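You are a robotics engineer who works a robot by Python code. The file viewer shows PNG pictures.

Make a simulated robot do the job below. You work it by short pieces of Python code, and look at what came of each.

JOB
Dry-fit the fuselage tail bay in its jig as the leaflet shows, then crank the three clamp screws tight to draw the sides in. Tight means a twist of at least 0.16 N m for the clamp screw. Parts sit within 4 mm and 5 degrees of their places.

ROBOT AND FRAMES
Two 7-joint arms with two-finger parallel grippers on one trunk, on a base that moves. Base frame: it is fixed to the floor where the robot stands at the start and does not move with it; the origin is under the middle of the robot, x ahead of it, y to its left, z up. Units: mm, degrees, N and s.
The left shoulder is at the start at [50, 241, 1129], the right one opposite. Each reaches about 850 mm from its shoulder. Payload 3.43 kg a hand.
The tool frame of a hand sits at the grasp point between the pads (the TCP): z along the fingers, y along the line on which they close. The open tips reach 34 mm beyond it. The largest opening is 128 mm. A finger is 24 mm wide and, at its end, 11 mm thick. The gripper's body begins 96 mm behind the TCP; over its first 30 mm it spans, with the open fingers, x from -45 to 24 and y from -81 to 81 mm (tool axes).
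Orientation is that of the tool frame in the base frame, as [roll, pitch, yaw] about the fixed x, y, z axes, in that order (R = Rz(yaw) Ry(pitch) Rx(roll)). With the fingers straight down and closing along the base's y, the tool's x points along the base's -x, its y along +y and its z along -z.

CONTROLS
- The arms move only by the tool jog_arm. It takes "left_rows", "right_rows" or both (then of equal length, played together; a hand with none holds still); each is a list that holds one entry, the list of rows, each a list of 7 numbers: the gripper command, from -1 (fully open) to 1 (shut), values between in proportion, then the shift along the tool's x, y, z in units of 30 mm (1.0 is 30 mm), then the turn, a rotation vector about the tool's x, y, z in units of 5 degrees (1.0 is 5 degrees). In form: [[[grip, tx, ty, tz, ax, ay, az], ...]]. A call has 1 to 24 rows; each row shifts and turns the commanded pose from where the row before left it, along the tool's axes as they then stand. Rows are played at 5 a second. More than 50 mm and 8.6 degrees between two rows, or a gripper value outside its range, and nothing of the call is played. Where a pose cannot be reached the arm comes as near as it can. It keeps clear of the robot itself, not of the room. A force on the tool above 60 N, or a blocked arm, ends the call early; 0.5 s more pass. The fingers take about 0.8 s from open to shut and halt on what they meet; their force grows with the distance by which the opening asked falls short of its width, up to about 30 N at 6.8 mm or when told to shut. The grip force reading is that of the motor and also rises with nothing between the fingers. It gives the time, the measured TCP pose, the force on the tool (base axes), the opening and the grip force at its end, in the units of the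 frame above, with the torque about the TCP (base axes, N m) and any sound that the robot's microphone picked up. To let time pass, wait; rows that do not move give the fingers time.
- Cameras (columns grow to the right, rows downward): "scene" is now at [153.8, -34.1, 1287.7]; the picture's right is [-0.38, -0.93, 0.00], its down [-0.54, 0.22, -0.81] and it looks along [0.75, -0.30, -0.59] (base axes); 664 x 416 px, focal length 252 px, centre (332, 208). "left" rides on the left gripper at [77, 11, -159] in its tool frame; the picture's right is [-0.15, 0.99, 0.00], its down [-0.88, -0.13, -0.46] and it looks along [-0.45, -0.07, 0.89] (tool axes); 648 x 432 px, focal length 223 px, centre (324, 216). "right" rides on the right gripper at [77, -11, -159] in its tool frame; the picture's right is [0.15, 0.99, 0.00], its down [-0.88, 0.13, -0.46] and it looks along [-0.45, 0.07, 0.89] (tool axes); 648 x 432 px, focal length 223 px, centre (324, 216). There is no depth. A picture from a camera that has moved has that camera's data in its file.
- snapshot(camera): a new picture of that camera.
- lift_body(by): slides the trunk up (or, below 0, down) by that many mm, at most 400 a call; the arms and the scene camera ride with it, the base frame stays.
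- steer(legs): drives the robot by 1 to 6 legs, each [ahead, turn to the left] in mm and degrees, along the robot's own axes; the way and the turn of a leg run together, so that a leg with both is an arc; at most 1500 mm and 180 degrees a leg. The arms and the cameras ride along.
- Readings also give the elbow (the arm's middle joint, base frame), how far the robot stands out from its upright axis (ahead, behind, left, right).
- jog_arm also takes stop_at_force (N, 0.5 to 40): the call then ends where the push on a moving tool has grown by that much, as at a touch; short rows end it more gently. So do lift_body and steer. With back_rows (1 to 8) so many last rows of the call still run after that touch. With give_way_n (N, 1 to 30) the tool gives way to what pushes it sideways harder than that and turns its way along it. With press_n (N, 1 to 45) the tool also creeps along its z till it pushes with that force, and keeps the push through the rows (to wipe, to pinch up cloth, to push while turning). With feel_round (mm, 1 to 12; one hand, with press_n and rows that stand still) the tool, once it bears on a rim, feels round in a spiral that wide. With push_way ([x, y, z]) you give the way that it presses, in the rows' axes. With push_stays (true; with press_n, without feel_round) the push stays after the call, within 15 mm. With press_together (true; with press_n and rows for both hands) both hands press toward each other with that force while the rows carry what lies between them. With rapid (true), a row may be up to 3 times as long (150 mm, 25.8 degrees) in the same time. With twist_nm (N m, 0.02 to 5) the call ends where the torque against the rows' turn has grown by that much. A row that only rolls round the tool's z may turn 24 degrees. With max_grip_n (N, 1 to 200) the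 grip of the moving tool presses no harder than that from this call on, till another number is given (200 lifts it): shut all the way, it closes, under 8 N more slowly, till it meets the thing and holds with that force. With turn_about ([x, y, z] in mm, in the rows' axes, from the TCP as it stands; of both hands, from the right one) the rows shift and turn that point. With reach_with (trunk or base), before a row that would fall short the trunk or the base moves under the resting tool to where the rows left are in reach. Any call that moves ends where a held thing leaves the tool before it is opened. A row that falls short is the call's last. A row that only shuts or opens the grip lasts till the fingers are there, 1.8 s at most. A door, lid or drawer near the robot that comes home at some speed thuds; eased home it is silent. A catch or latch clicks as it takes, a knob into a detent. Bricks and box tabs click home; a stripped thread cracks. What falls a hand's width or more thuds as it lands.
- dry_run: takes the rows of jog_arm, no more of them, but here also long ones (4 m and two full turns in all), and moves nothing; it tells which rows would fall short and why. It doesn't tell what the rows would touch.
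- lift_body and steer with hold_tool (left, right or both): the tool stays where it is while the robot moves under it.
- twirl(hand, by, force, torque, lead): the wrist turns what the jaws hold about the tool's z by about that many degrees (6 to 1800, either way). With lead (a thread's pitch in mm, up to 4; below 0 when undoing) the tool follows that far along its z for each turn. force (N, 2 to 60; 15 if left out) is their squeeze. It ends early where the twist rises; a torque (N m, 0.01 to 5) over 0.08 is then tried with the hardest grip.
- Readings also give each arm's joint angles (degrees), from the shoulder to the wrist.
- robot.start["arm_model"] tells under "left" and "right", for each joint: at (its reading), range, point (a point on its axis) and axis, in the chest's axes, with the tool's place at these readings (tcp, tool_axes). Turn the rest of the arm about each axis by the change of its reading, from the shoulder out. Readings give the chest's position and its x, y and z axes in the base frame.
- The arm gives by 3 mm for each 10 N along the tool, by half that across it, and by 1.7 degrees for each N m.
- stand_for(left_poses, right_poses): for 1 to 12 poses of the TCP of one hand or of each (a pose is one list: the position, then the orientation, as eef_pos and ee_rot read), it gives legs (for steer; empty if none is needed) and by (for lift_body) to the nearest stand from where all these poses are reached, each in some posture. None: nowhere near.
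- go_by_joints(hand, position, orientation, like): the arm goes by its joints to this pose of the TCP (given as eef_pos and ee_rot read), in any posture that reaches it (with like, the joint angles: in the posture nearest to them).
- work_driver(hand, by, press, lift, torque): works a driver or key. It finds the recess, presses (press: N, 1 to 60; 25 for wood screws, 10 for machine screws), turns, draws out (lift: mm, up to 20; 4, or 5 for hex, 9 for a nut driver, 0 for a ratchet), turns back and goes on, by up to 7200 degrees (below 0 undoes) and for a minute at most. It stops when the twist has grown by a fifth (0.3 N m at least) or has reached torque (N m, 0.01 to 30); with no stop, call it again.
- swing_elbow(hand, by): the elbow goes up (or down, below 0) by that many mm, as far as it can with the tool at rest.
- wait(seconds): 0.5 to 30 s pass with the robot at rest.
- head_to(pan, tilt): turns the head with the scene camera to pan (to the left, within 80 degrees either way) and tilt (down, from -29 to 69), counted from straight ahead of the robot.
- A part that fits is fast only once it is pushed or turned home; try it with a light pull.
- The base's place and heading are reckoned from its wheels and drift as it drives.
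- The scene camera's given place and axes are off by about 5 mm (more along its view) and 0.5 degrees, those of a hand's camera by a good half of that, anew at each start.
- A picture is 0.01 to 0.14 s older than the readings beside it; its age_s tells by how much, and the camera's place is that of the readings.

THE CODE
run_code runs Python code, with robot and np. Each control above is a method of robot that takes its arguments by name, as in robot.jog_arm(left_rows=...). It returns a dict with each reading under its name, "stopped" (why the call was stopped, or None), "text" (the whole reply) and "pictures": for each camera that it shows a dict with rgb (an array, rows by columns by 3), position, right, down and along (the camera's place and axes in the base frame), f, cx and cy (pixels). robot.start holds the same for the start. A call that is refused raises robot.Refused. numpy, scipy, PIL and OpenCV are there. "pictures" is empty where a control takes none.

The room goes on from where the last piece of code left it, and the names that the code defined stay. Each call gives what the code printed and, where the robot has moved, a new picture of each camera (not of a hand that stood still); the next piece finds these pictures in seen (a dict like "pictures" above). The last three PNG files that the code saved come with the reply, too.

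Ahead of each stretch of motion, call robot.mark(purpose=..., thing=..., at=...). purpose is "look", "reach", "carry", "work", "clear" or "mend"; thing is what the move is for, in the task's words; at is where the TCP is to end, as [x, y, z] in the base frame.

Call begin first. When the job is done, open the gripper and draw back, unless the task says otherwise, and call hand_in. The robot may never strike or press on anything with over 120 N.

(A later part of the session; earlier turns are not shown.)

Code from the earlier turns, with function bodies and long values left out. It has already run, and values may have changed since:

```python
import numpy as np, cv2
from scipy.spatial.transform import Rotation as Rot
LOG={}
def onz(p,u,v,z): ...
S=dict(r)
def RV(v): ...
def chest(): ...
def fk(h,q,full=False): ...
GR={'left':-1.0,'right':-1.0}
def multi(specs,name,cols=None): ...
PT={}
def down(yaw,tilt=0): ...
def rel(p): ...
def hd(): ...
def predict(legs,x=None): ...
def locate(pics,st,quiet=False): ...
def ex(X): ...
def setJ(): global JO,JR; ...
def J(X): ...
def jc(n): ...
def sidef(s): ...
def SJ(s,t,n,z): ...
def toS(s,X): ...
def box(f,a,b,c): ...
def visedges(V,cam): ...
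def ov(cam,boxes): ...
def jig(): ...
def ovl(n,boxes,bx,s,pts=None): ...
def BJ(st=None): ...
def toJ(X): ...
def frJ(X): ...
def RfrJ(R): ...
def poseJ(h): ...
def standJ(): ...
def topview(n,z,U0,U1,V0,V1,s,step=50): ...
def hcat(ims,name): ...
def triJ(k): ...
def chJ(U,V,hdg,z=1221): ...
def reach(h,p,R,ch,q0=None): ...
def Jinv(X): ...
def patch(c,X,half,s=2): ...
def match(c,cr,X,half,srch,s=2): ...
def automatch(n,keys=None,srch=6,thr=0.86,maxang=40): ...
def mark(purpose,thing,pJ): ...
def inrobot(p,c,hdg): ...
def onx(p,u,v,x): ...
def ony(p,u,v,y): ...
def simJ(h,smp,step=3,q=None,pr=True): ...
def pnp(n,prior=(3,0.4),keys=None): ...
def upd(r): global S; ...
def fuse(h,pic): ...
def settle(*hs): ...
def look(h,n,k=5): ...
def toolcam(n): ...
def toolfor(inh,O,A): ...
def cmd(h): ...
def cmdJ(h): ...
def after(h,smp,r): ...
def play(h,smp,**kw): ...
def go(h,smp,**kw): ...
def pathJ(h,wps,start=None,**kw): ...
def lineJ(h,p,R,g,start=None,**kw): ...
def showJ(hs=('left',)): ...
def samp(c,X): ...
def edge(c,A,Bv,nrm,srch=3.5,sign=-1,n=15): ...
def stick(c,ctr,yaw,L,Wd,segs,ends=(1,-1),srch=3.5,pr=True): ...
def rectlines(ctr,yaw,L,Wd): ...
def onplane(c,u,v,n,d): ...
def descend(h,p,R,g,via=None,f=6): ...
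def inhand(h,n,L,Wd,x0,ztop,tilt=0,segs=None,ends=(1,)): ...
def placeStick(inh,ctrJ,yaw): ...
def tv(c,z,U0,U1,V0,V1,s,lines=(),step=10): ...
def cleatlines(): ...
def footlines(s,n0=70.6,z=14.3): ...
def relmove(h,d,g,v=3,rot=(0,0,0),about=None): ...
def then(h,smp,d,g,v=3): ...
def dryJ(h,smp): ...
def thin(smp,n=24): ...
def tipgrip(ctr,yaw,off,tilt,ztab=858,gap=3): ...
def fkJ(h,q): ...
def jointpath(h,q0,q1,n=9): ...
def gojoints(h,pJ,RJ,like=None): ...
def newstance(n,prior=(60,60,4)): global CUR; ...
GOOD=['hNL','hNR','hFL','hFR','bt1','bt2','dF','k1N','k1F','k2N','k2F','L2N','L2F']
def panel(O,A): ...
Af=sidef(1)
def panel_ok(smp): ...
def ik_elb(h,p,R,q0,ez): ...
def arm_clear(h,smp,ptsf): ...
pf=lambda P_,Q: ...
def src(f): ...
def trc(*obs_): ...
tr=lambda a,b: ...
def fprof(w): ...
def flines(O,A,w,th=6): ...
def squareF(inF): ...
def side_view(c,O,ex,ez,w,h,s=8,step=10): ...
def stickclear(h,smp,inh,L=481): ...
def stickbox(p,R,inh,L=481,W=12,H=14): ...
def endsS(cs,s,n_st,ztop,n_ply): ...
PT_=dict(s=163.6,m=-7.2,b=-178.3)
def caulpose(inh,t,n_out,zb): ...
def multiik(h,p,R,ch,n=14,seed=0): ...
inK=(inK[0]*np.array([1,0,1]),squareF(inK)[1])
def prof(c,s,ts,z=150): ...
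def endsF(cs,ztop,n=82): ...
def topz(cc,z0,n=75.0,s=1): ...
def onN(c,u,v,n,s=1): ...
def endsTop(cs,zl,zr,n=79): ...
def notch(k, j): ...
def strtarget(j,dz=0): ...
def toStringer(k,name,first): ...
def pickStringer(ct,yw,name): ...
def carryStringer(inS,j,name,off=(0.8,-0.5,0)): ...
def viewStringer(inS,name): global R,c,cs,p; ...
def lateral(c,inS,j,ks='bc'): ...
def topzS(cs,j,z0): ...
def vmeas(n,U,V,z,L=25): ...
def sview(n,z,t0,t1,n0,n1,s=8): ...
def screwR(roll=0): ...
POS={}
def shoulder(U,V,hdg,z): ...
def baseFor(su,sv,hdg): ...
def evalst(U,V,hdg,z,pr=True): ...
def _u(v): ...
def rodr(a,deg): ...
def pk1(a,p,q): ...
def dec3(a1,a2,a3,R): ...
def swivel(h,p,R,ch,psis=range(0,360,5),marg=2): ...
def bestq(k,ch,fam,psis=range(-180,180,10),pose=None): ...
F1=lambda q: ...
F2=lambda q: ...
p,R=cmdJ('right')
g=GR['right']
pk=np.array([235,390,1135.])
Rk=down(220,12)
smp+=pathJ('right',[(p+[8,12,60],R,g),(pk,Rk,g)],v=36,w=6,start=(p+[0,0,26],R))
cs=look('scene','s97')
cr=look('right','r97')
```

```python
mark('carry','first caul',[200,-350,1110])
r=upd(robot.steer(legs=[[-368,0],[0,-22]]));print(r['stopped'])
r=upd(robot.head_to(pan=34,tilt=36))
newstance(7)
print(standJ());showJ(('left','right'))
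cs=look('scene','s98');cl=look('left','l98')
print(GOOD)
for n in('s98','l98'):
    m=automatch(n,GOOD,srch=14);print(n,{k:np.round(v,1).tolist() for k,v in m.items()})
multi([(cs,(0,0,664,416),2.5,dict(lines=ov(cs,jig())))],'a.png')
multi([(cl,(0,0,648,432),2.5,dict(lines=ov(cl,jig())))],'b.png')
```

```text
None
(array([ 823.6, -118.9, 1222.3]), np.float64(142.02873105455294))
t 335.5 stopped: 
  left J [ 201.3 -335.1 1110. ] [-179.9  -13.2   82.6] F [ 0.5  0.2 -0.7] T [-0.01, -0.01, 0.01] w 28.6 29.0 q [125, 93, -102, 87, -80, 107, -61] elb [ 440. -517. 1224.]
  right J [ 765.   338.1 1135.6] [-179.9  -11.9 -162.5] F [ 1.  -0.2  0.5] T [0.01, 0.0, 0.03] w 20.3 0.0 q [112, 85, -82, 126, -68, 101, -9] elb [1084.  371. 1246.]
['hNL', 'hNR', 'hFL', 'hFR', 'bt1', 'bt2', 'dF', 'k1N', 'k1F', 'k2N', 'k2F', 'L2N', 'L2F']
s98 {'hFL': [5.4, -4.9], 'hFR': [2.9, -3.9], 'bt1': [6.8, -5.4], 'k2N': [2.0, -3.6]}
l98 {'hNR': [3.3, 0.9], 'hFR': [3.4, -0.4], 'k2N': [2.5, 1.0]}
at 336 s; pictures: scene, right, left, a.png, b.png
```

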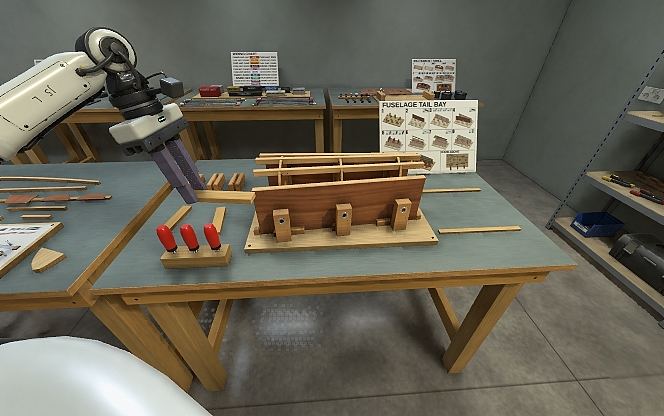

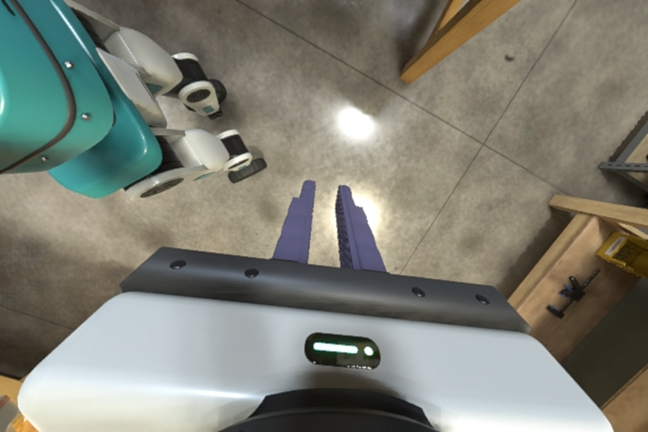

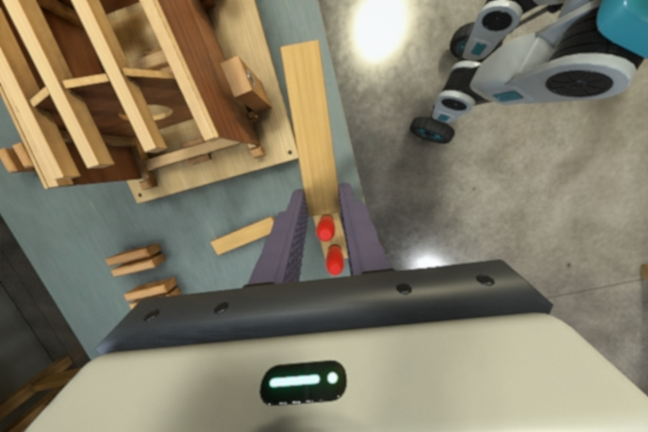

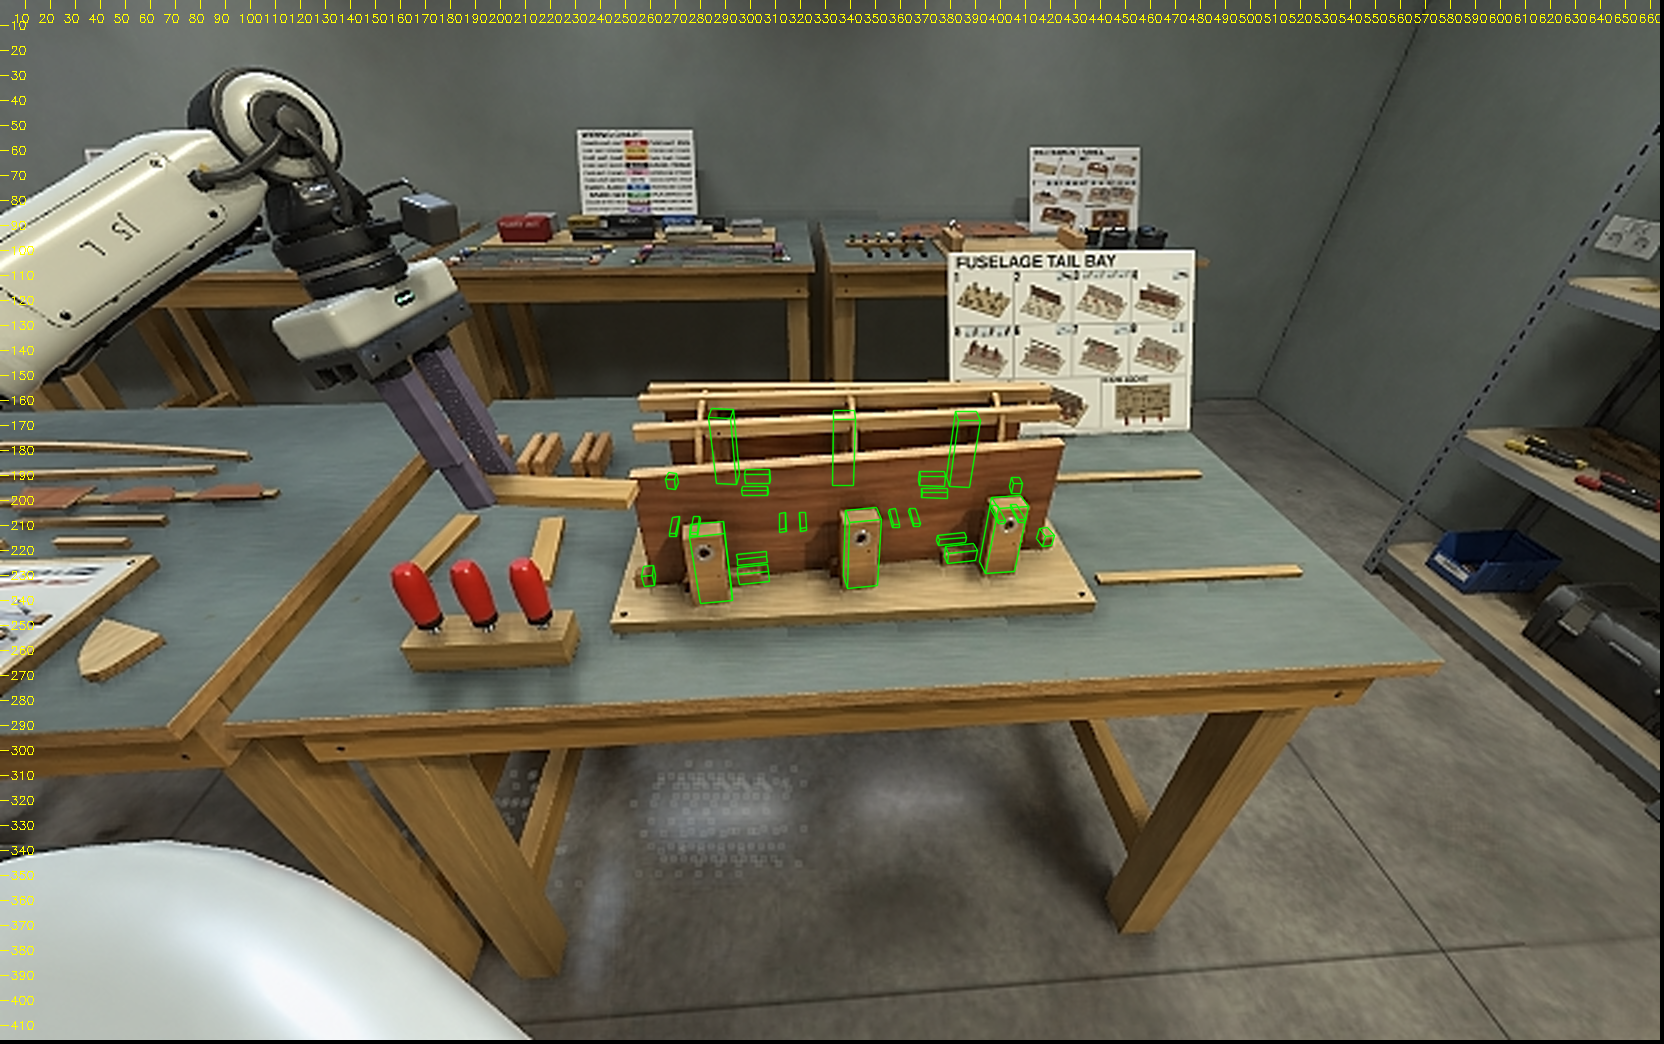

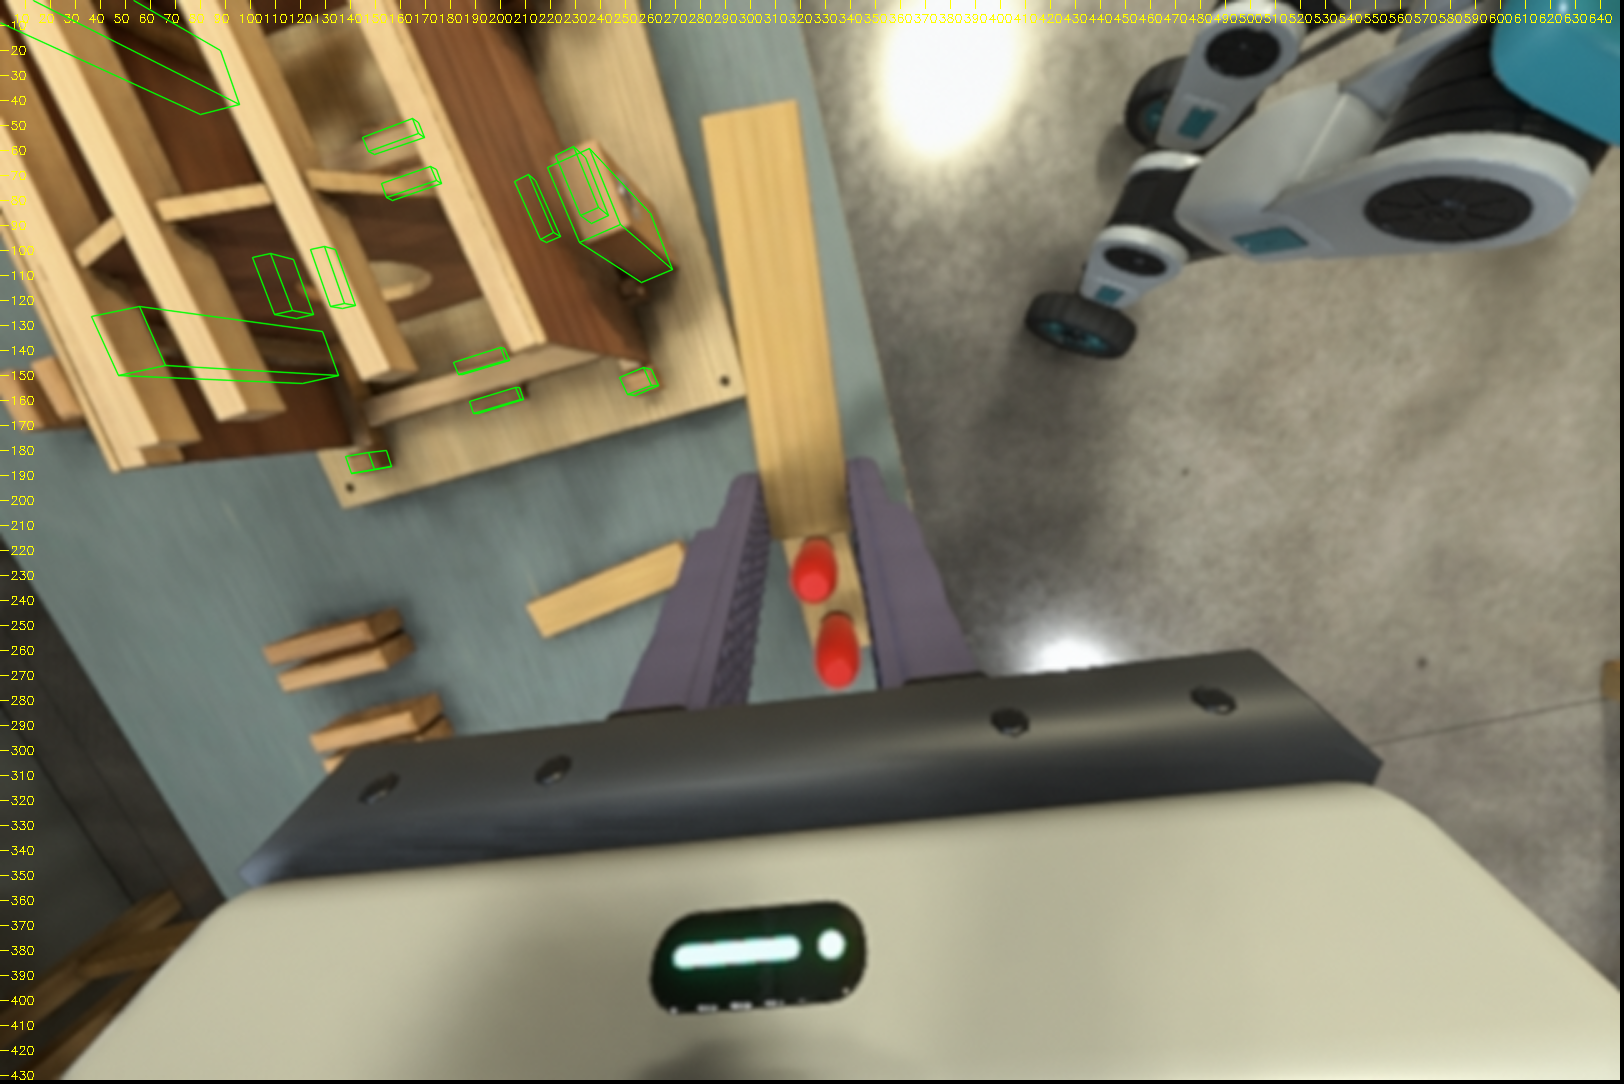

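```python
locate(['s98','l98'],7)
for n in('s98','l98'):
    m=automatch(n,GOOD,srch=6);print(n,{k:np.round(v,1).tolist() for k,v in m.items()})
locate(['s98','l98'],7)
for n in('s98','l98'):
    m=automatch(n,GOOD,srch=6);print(n,{k:np.round(v,1).tolist() for k,v in m.items()})
print(standJ());print({k:np.round(J(PT[k]),1).tolist() for k in GOOD})
def chNow():
    c,C=chest();return toJ(c),BJ()[0]@C
ch=chNow()
def fkJ(q,ch=None):
    ch=ch or chNow();T,R,pts=fk('left',q,True);return ch[0]+ch[1]@T,ch[1]@R,pts@ch[1].T+ch[0]
q0=np.array(S['left_joint angles'])
for k in 'smb':
  ph,Rh=caulpose(inK,PT_[k],135,115)
  for ps,q1,el in swivel('left',ph,Rh,ch,[-140]):
    if q1[5]<0:
        print(k,ps,np.round(q1),np.round(ph))
        for s in np.linspace(0,1,9):
            T,R,pts=fkJ(q0+s*(q1-q0));tip=T+R@(inK[0]+67.5*inK[1][:,0]);a=T-fkJ(q0)[0];d=_u(ph-fkJ(q0)[0])
            print('   ',np.round(T),'caul tip',np.round(tip),'z',np.round(R[:,2],2),'off',round(np.linalg.norm(a-d*(a@d))))
```

```text
stance 7 [31.6, 18.03, 3.73] rms px 0.63
s98 {'hFL': [-0.5, -3.2], 'hFR': [-0.1, -2.2], 'bt1': [0.8, -4.0], 'k2N': [-0.3, -3.0]}
l98 {'hNR': [0.2, 0.9], 'hFR': [0.2, 1.9], 'k2N': [0.1, 1.6]}
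stance 7 [31.72, 17.49, 3.7] rms px 0.67
s98 {'hFL': [-0.1, -3.5], 'hFR': [-0.0, -2.5], 'bt1': [1.1, -4.2], 'k2N': [-0.4, -3.1]}
l98 {'hNR': [0.3, 0.8], 'hFR': [0.4, 0.9], 'k2N': [0.1, 1.5]}
(array([ 820. , -114.4, 1222.3]), np.float64(142.29677213789066))
{'hNL': [-147.4, 262.7, 876.0], 'hNR': [-147.6, -262.5, 876.1], 'hFL': [147.4, 262.6, 875.8], 'hFR': [147.6, -262.9, 875.9], 'bt1': [108.0, 299.8, 866.9], 'bt2': [-123.3, 300.7, 866.4], 'dF': [80.8, -449.0, 873.7], 'k1N': [-368.6, -58.7, 869.4], 'k1F': [-233.9, -52.3, 869.2], 'k2N': [-55.2, -399.5, 869.4], 'k2F': [78.0, -380.3, 869.5], 'L2N': [-348.0, -338.6, 873.3], 'L2F': [134.4, -338.6, 873.5]}
s -140 [ 63.  -1. -47.  62. -34. -91.  71.] [ 136.  177. 1121.]
    [ 198. -334. 1109.] caul tip [ 214. -205. 1083.] z [ 0.   0.2 -1. ] off 0
    [ 124. -193. 1168.] caul tip [ 114.  -62. 1183.] z [-0.2  0.5 -0.8] off 79
    [  96.  -41. 1242.] caul tip [  70.   69. 1310.] z [-0.3  0.8 -0.6] off 142
    [ 102.   88. 1320.] caul tip [  55.  152. 1425.] z [-0.3  0.9 -0.2] off 205
    [ 116.  172. 1385.] caul tip [  33.  180. 1488.] z [-0.3  0.9  0.2] off 265
    [ 111.  208. 1413.] caul tip [  -6.  176. 1465.] z [-0.5  0.8  0.5] off 292
    [  90.  211. 1377.] caul tip [ -33.  169. 1350.] z [-0.7  0.5  0.5] off 259
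    [  83.  198. 1270.] caul tip [  -3.  171. 1173.] z [-0.9  0.2  0.2] off 157
    [ 136.  177. 1121.] caul tip [110. 175. 991.] z [-1.  -0.1 -0.2] off 0
m -140 [  43.   22.  -38.  107.  -31. -100.   58.] [ 151.    7. 1121.]
    [ 198. -334. 1109.] caul tip [ 214. -205. 1083.] z [ 0.   0.2 -1. ] off 0
    [ 145. -189. 1152.] caul tip [ 143.  -58. 1165.] z [-0.2  0.5 -0.8] off 50
    [ 142.  -40. 1210.] caul tip [ 131.   74. 1276.] z [-0.2  0.8 -0.6] off 92
    [ 173.   77. 1277.] caul tip [ 141.  148. 1385.] z [-0.2  1.  -0.2] off 157
    [ 200.  139. 1343.] caul tip [ 128.  156. 1453.] z [-0.2  0.9  0.2] off 228
    [ 195.  146. 1379.] caul tip [  82.  121. 1442.] z [-0.4  0.8  0.5] off 262
    [ 160.  114. 1357.] caul tip [  35.   74. 1339.] z [-0.7  0.5  0.6] off 233
    [ 129.   64. 1262.] caul tip [  39.   35. 1170.] z [-0.9  0.2  0.3] off 140
    [ 151.    7. 1121.] caul tip [125.   5. 991.] z [-1.  -0.1 -0.2] off 0
b -140 [ 15.  38.  -9. 134. -21. -95.  50.] [ 166. -164. 1121.]
    [ 198. -334. 1109.] caul tip [ 214. -205. 1083.] z [ 0.   0.2 -1. ] off 0
    [ 164. -189. 1146.] caul tip [ 169.  -57. 1160.] z [-0.2  0.5 -0.8] off 28
    [ 183.  -44. 1197.] caul tip [ 182.   71. 1264.] z [-0.2  0.8 -0.6] off 79
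    [ 230.   58. 1263.] caul tip [ 205.  132. 1370.] z [-0.1  1.  -0.2] off 165
    [ 260.   98. 1331.] caul tip [ 189.  121. 1440.] z [-0.1  1.   0.2] off 240
    [ 245.   78. 1371.] caul tip [ 128.   61. 1431.] z [-0.3  0.8  0.5] off 265
    [ 194.   17. 1349.] caul tip [  68.  -17. 1329.] z [-0.7  0.5  0.5] off 225
    [ 151.  -68. 1257.] caul tip [  63.  -94. 1162.] z [-0.9  0.2  0.2] off 129
    [ 166. -164. 1121.] caul tip [ 140. -166.  991.] z [-1.  -0.1 -0.2] off 0
at 336 s; pictures: none, as the robot has not moved
```

```python
def jsim(q0,q1,n=9,pr=True,tipf=None):
    A=fkJ(q0)[0];B=fkJ(q1)[0];d=_u(B-A);mx=0;L=0;prev=A;ang=0;Rp=fkJ(q0)[1]
    for s in np.linspace(0,1,n):
        T,R,pts=fkJ(q0+s*(q1-q0));tip=T+R@(tipf if tipf is not None else np.array([0,0,34.]));a=T-A;off=np.linalg.norm(a-d*np.clip(a@d,0,np.linalg.norm(B-A)));mx=max(mx,off);L+=np.linalg.norm(T-prev);prev=T
        ang+=np.degrees(Rot.from_matrix(Rp.T@R).magnitude());Rp=R
        if pr: print('   ',np.round(T),'tip',np.round(tip),'z',np.round(R[:,2],2),'elb',np.round(pts[3]),'off',round(off))
    return round(mx),round(L),round(np.linalg.norm(B-A)),round(ang)
tipK=inK[0]+67.5*inK[1][:,0]
for k in 'smb':
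  ph,Rh=caulpose(inK,PT_[k],135,115)
  for ps,q1,el in swivel('left',ph,Rh,ch,[-120,-100,-80,-60,-40]):
    if q1[0]>0 and (q1[5]<0 or q1[4]<0): print(k,ps,np.round(q1),jsim(q0,q1,17,False))
ph,Rh=caulpose(inK,PT_['s'],135,115)
q1=[q for ps,q,el in swivel('left',ph,Rh,ch,[-80]) if q[5]<0][0];jsim(q0,q1,tipf=tipK)
```

```text
s -120 [ 71.   5. -64.  62. -16. -95.  80.] (270, 907, 515, 265)
s -100 [ 81.   7. -83.  62.   2. -96.  91.] (246, 867, 515, 261)
s -80 [  91.    7. -101.   62.   20.  -94.  101.] (218, 834, 515, 258)
s -80 [  91.    7. -101.   62. -160.   94.  -79.] (128, 598, 515, 117)
s -60 [ 100.    4. -119.   62.   38.  -89.  110.] (184, 802, 515, 258)
s -60 [ 100.    4. -119.   62. -142.   89.  -70.] (112, 578, 515, 117)
s -40 [ 108.   -3. -137.   62.   54.  -82.  117.] (144, 771, 515, 258)
s -40 [ 108.   -3. -137.   62. -126.   82.  -63.] (97, 561, 515, 117)
m -120 [  56.   33.  -56.  107.  -16. -107.   73.] (260, 821, 345, 266)
m -100 [  74.   39.  -79.  107.    1. -109.   90.] (234, 763, 345, 262)
m -80 [  95.   39. -104.  107.   18. -106.  107.] (213, 739, 345, 261)
m -60 [ 112.   32. -127.  107.   33.  -99.  122.] (200, 740, 345, 263)
m -60 [ 112.   32. -127.  107. -147.   99.  -58.] (62, 375, 345, 117)
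m -40 [ 124.   21. -145.  107.   46.  -89.  135.] (198, 766, 345, 267)
m -40 [ 124.   21. -145.  107. -134.   89.  -45.] (47, 362, 345, 116)
b -120 [  22.   56.  -23.  134.  -12. -100.   68.] (302, 816, 174, 264)
b -100 [  47.   70.  -54.  134.   -1. -102.   87.] (251, 699, 174, 260)
b -80 [ 105.   72. -118.  134.   10. -100.  106.] (230, 654, 174, 259)
    [ 198. -334. 1109.] tip [ 214. -205. 1083.] z [ 0.   0.2 -1. ] elb [ 437. -516. 1222.] off 0
    [ 143. -188. 1153.] tip [ 124.  -59. 1173.] z [-0.1  0.5 -0.8] elb [ 402. -481. 1251.] off 55
    [ 114.  -49. 1214.] tip [  60.   53. 1278.] z [-0.2  0.8 -0.6] elb [ 372. -436. 1271.] off 109
    [  98.   64. 1276.] tip [   4.  117. 1353.] z [-0.3  0.9 -0.3] elb [ 348. -383. 1282.] off 166
    [  79.  143. 1319.] tip [ -46.  148. 1363.] z [-0.4  0.9  0. ] elb [ 333. -326. 1284.] off 208
    [  57.  190. 1324.] tip [ -71.  164. 1306.] z [-0.6  0.8  0.2] elb [ 327. -266. 1277.] off 218
    [  47.  208. 1283.] tip [ -54.  177. 1203.] z [-0.8  0.6  0.1] elb [ 332. -207. 1264.] off 187
    [  68.  203. 1205.] tip [  10.  184. 1088.] z [-1.   0.2 -0. ] elb [ 349. -151. 1244.] off 111
    [ 136.  177. 1121.] tip [110. 175. 991.] z [-1.  -0.1 -0.2] elb [ 376. -100. 1222.] off 0
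at 336 s; pictures: none, as the robot has not moved
```

```python
def sol(pose,fam,ps,ch=None):
    o=[q for _,q,el in swivel('left',*pose,ch or chNow(),[ps]) if fam(q) and q[1]<90]
    return o[0] if o else None
up=lambda P,d:(P[0]+np.array(d,float),P[1])
ret={k:up(caulpose(inK,PT_[k],103,0),[50,4,30]) for k in 'smb'}
hov={k:caulpose(inK,PT_[k],125,110) for k in 'smb'}
k2h=up(POS['k2'],[0,0,130]);k3h=up(POS['k3'],[0,0,130])
F1p=lambda q:q[5]>0 and q[4]<0
for nm,A,fa,pa,B,fb,pbs in [('a',ret['s'],F1p,-55,k2h,F2,(-120,-100,-90)),('a noflip',ret['s'],F1p,-55,k2h,F1p,(-100,)),('b',ret['m'],F1p,-55,k3h,F2,(-120,-100,-90)),('c',k2h,F1p,-100,hov['m'],F2,(-140,-100,-70)),('d',k3h,F1p,-100,hov['b'],F2,(-140,-100,-80)),
     ('k2F2->m',k2h,F2,-100,hov['m'],F2,(-140,-120,-100)),('k3F2->b',k3h,F2,-110,hov['b'],F2,(-140,-120,-100))]:
    qa=sol(A,fa,pa)
    for pb in pbs:
        qb=sol(B,fb,pb)
        if qa is None or qb is None: print(nm,'none',qa,qb);continue
        print(nm,pb,np.round(qa).astype(int),np.round(qb).astype(int),jsim(qa,qb,17,False))
```

```text
a -120 [  93   -1 -127   59 -142   88  -61] [  31   73   -5   75   60  -98 -150] (232, 1363, 565, 308)
a -100 [  93   -1 -127   59 -142   88  -61] [  59   84  -49   75   76  -87 -146] (210, 1232, 565, 295)
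a -90 [  93   -1 -127   59 -142   88  -61] [ 123   85 -120   75   84  -81 -145] (295, 1129, 565, 284)
a noflip -100 [  93   -1 -127   59 -142   88  -61] [  59   84  -49   75 -104   87   34] (136, 644, 565, 191)
b -120 [ 104   26 -134  104 -149  100  -46] [ -8  79  36  55  69 -84 166] (258, 1502, 558, 530)
b -100 [ 104   26 -134  104 -149  100  -46] [-61  85  71  55  87 -75 168] (307, 1507, 558, 536)
b none [ 103.9   25.6 -133.6  104.4 -149.2  100.1  -45.7] None
c -140 [  59   84  -49   75 -104   87   34] [ 43  23 -37 105 -31 -98  59] (179, 785, 403, 222)
c -100 [  59   84  -49   75 -104   87   34] [  74   40  -79  105    1 -107   90] (169, 713, 403, 212)
c -70 [  59   84  -49   75 -104   87   34] [ 103   36 -117  105   25 -101  114] (161, 737, 403, 213)
d -140 [-61  85  71  55 -93  75 -12] [ 15  38  -8 132 -21 -93  51] (142, 520, 397, 216)
d -100 [-61  85  71  55 -93  75 -12] [  46   70  -53  132   -1 -100   87] (180, 611, 397, 211)
d -80 [-61  85  71  55 -93  75 -12] [ 104   72 -117  132   10  -98  106] (169, 678, 397, 212)
k2F2->m -140 [  59   84  -49   75   76  -87 -146] [ 43  23 -37 105 -31 -98  59] (93, 460, 403, 197)
k2F2->m -120 [  59   84  -49   75   76  -87 -146] [  56   34  -56  105  -16 -105   74] (77, 444, 403, 201)
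k2F2->m -100 [  59   84  -49   75   76  -87 -146] [  74   40  -79  105    1 -107   90] (65, 435, 403, 204)
k3F2->b -140 [-26  82  45  55  78 -80 167] [ 15  38  -8 132 -21 -93  51] (117, 514, 397, 177)
k3F2->b -120 [-26  82  45  55  78 -80 167] [ 21  56 -22 132 -12 -98  68] (82, 462, 397, 175)
k3F2->b -100 [-26  82  45  55  78 -80 167] [  46   70  -53  132   -1 -100   87] (61, 432, 397, 174)
at 336 s; pictures: none, as the robot has not moved
```

```python
def caulbox(p,R,inh):
    O=p+R@inh[0];A=R@inh[1];return box(lambda a,b,c:O+A@np.array([a,b,c]),(-67.5,67.5),(-15,15),(-12,0))
cl=jc('l98');cs=jc('s98');p,R=poseJ('left');B=caulbox(p,R,inK)
multi([ovl(cl,[B],(260,30,370,230),5),ovl(cs,[B],(180,170,270,220),12)],'a.png')
np.set_printoptions(precision=2);print(inK);np.set_printoptions(precision=1)
ph,Rh=caulpose(inK,PT_['s'],125,112)
p0,R0=cmdJ('left')
smp=pathJ('left',[(np.array([200,20,1150.]),Rot.from_matrix(R0).as_matrix()@RV(np.degrees(Rot.from_matrix(R0.T@Rh).as_rotvec())*0.68),1),(ph,Rh,1)],v=36,w=7)
print(len(smp),dryJ('left',smp));o=simJ('left',smp,step=2)
for p_,R_,g_ in smp[::2]: print(np.round(toJ(p_)),np.round(toJ(p_+R_@tipK)))
```

```text
(array([54.81, -0.  , 39.35]), array([[ 0.97,  0.  ,  0.23],
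       [ 0.  , -1.  ,  0.  ],
       [ 0.23,  0.  , -0.97]]))
18 every row is in reach
0 [ 125   91 -102   91  -82  106  -59] 0.0 tcp [ 199. -316. 1111.] elb [ 432. -512. 1227.]
2 [ 124   84 -103  100  -87  103  -54] 0.0 tcp [ 199. -255. 1118.] elb [ 409. -488. 1248.]
4 [ 122   73 -104  105  -93  101  -49] 0.0 tcp [ 199. -194. 1125.] elb [ 381. -448. 1275.]
6 [ 121   61 -106  106  -99  101  -45] 0.0 tcp [ 200. -133. 1132.] elb [ 357. -393. 1302.]
8 [ 119   48 -108  104 -105  101  -44] 0.0 tcp [ 200.  -72. 1139.] elb [ 344. -327. 1325.]
10 [ 117   35 -110   99 -111  102  -46] 0.0 tcp [ 199.  -11. 1146.] elb [ 345. -259. 1338.]
12 [ 115   24 -115   91 -118  100  -51] 0.0 tcp [ 185.   48. 1143.] elb [ 355. -196. 1337.]
14 [ 111   13 -120   79 -126   95  -58] 0.0 tcp [ 159.  106. 1132.] elb [ 371. -140. 1320.]
16 [ 105    3 -126   64 -134   87  -65] 0.0 tcp [ 132.  163. 1120.] elb [ 392.  -91. 1290.]
17 [ 103    1 -128   60 -135   85  -67] 0.0 tcp [ 126.  176. 1118.] elb [ 397.  -81. 1281.]
[ 199. -316. 1111.] [ 218. -189. 1080.]
[ 199. -255. 1118.] [ 228. -137. 1067.]
[ 199. -194. 1125.] [ 233.  -88. 1054.]
[ 200. -133. 1132.] [ 234.  -42. 1042.]
[ 200.  -72. 1139.] [ 231.    1. 1034.]
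[ 199.  -11. 1146.] [ 222.   44. 1027.]
[ 185.   48. 1143.] [ 196.   84. 1016.]
[ 159.  106. 1132.] [ 155.  123. 1001.]
[ 132.  163. 1120.] [111. 164. 990.]
at 336 s; pictures: scene, a.png
```

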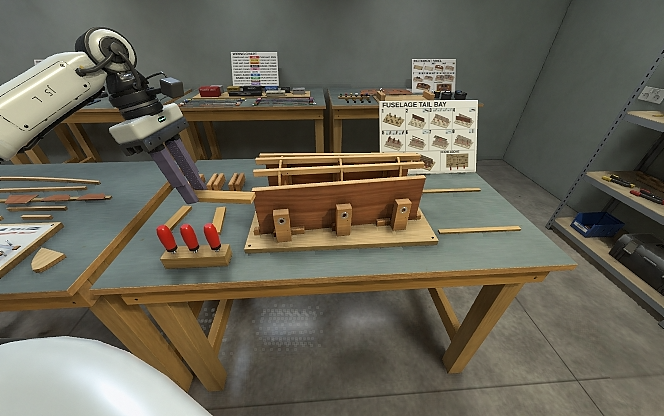

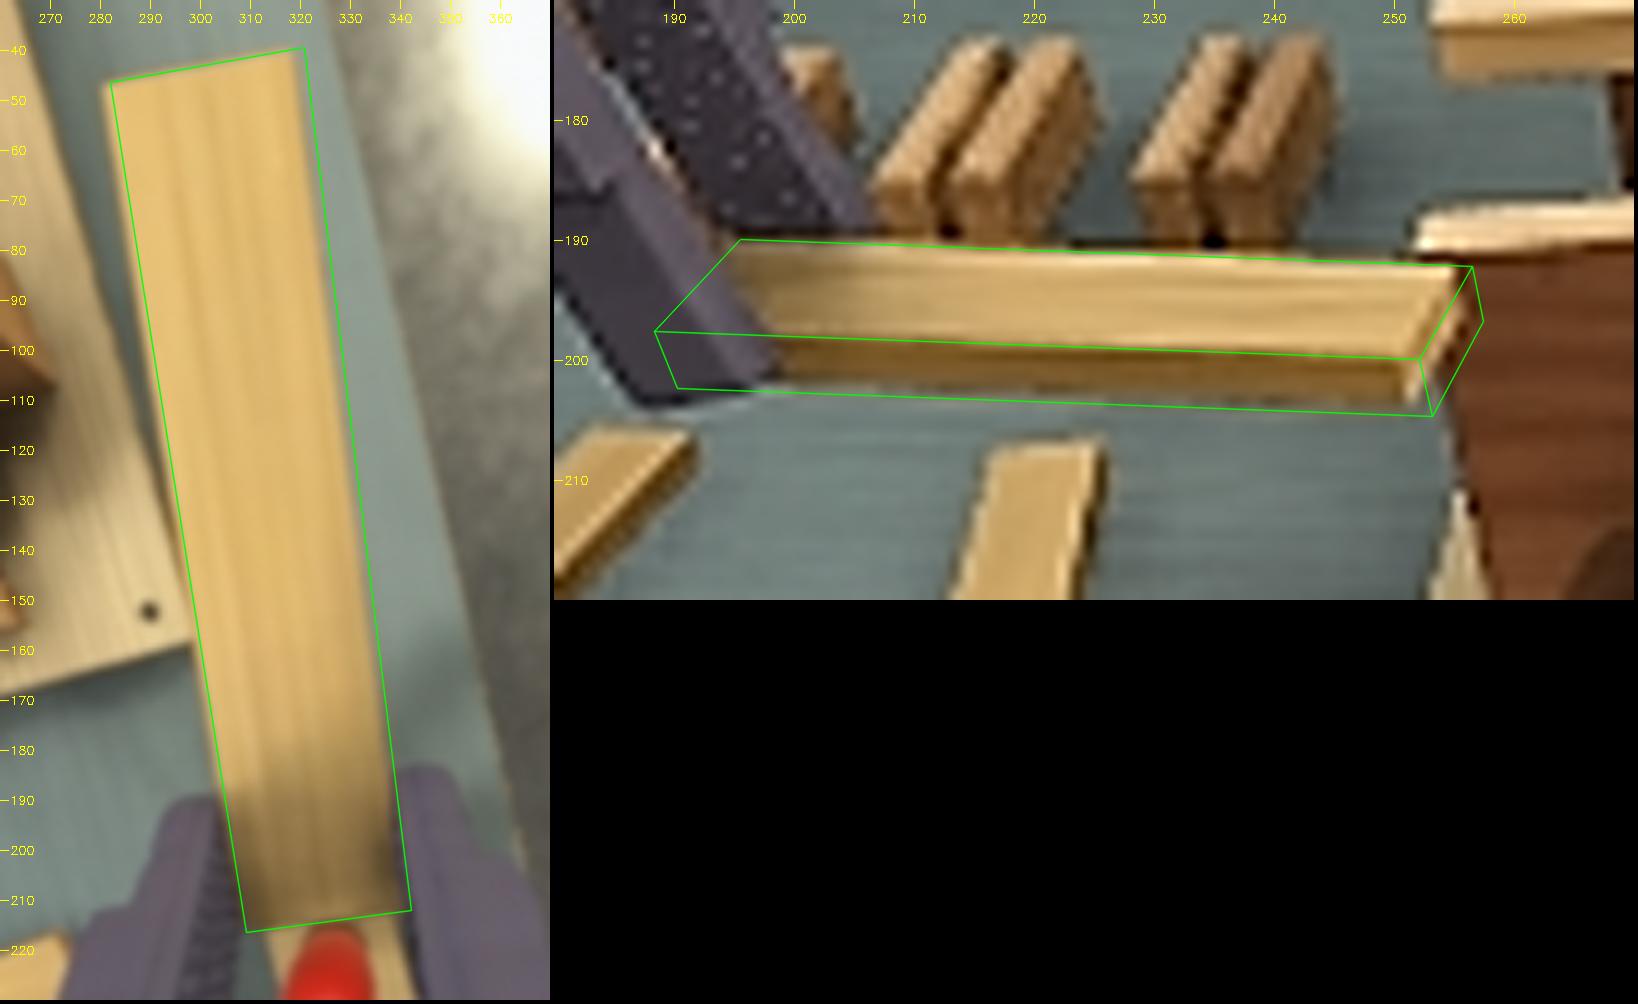

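```python
def caulpose2(inh,t,n_out,zb,lean=1.5):
    nn=Af[:,1];zz=np.array([0,0,1.]);a=np.radians(lean)
    ex=-(np.cos(a)*zz+np.sin(a)*nn);ez=np.cos(a)*nn-np.sin(a)*zz;A=np.array([ex,np.cross(ez,ex),ez]).T
    return toolfor(inh,SJ(1,t,n_out,zb)-67.5*ex,A)
def slerpR(R0,R1,s): return R0@RV(np.degrees(Rot.from_matrix(R0.T@R1).as_rotvec())*s)
ph,Rh=caulpose2(inK,PT_['s'],113,110)
p0,R0=cmdJ('left')
mark('carry','first caul',caulpose2(inK,PT_['s'],102,0)[0])
smp=pathJ('left',[(np.array([190,70,1140.]),slerpR(R0,Rh,0.8),1),(ph+[14,-4,6],slerpR(R0,Rh,0.99),1),(ph,Rh,1)],v=36,w=7)
for p_,R_,g_ in smp[-7:]: print(np.round(toJ(p_)),np.round(toS(1,toJ(p_+R_@tipK))))
print(len(smp));ok=go('left',smp);showJ()
cl=look('left','l99');cs=look('scene','s99');p,R=poseJ('left');B=caulbox(p,R,inK)
multi([(cl,(0,0,648,432),2.5,dict(lines=ov(cl,jig()[:9]*0+jig()[9:18]+[B])))],'a.png')
```

```text
[ 191.   19. 1136.] [ 42. 218. 135.]
[ 188.   50. 1137.] [ 63. 210. 133.]
[ 180.   80. 1136.] [ 86. 196. 130.]
[ 166.  110. 1132.] [110. 177. 125.]
[ 148.  140. 1126.] [133. 152. 119.]
[ 130.  169. 1120.] [157. 127. 115.]
[ 117.  175. 1115.] [164. 113. 110.]
18
 dev left [ 2.73 -1.59 -1.94] [ 0.07  0.11 -0.17]
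t 339.7 stopped: 
  left J [ 120.1  173.8 1113.2] [-179.6   78.4    5.2] F [0.  0.3 0.2] T [-0.01, 0.01, 0.0] w 28.5 30.1 q [102, 1, -128, 59, -138, 84, -66] elb [ 397.  -81. 1275.]
at 340 s; pictures: scene, left, a.png
```

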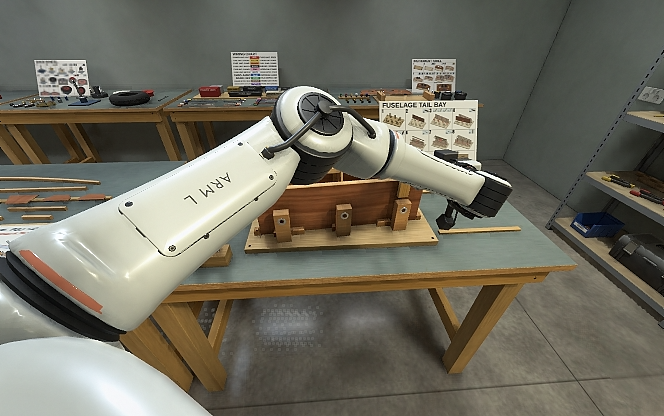

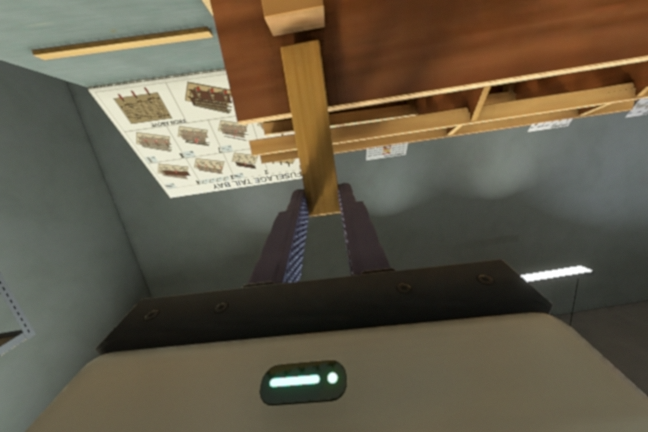

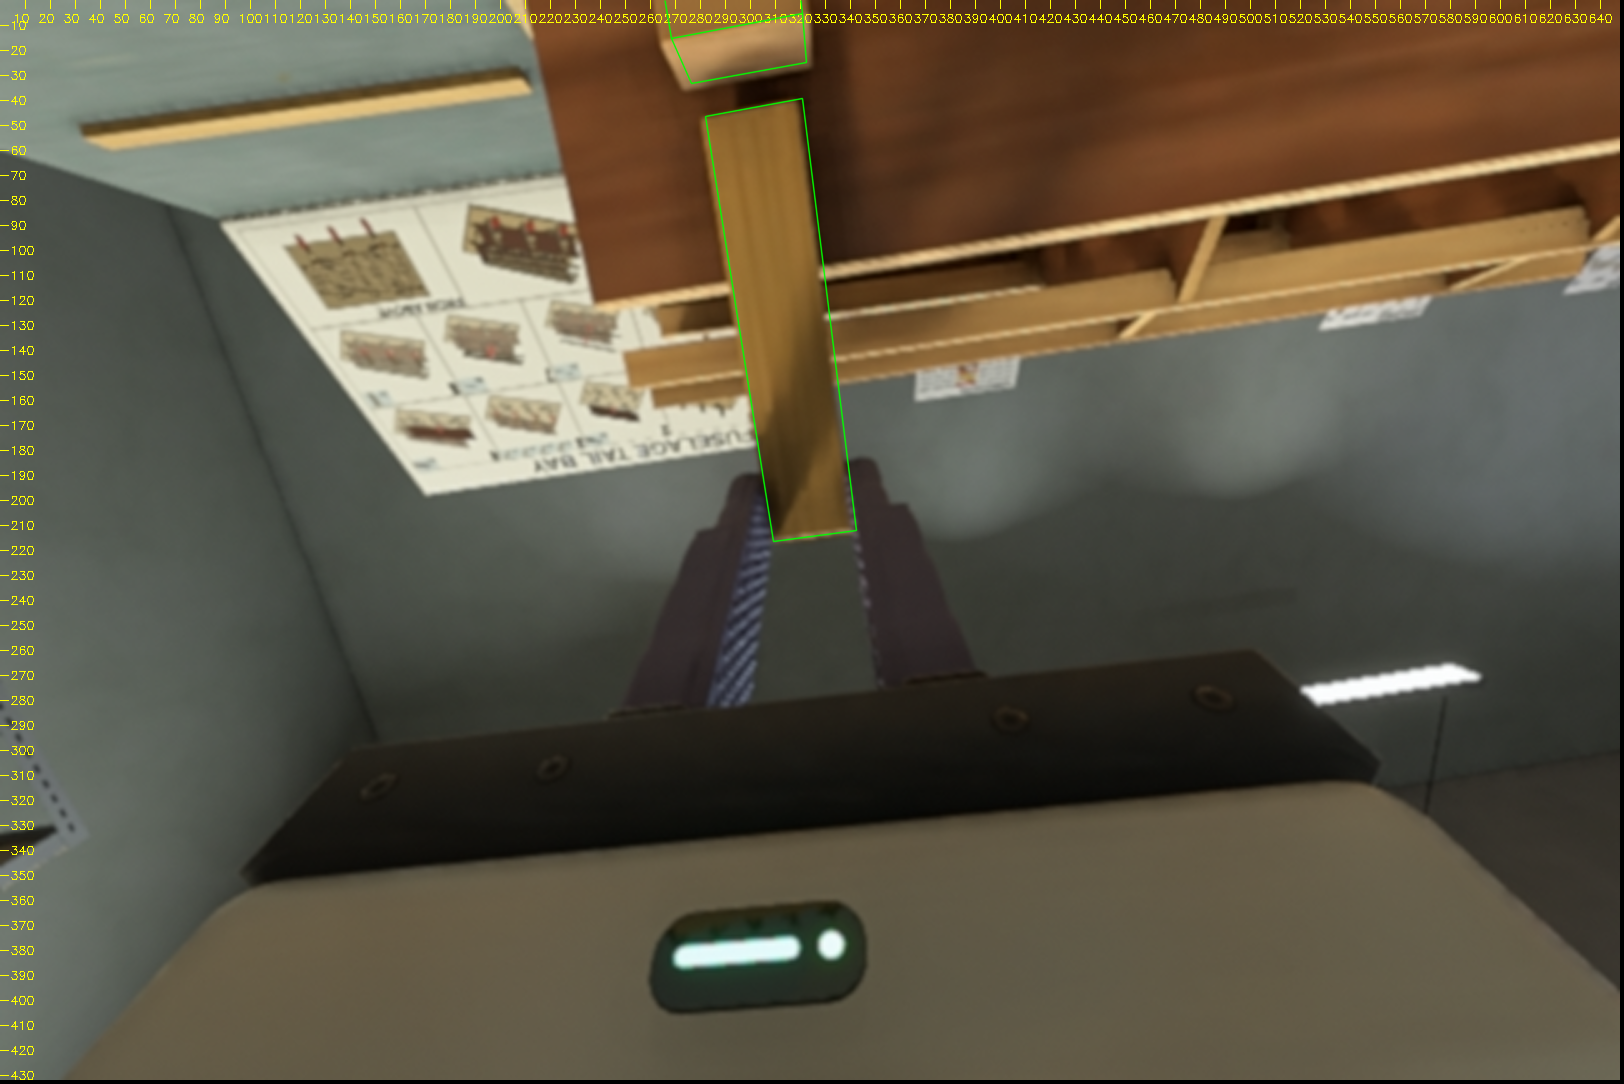

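```python
def postbox(t,w=19,n=(108.5,132.5),z=96): return box(lambda a,b,c:SJ(1,a,b,c),(t-w,t+w),n,(0,z))
def plybox(n=91.5): return box(lambda a,b,c:SJ(1,a,b,c),(-249,233),(n-14,n),(0,150))
multi([ovl(cl,[postbox(163.6),B],(250,0,340,60),12),ovl(cl,[plybox()],(200,80,350,170),6)],'a.png',cols=1)
multi([(cl,(250,0,340,60),12,{}),ovl(cs,[postbox(163.6),B],(380,170,440,240),12)],'b.png')
print(toS(1,cl['position']),'caul bottom',toS(1,p+R@tipK))
```

```text
[149.8 313.1 192.6] caul bottom [162.  115.4 108.1]
at 340 s; pictures: a.png, b.png
```

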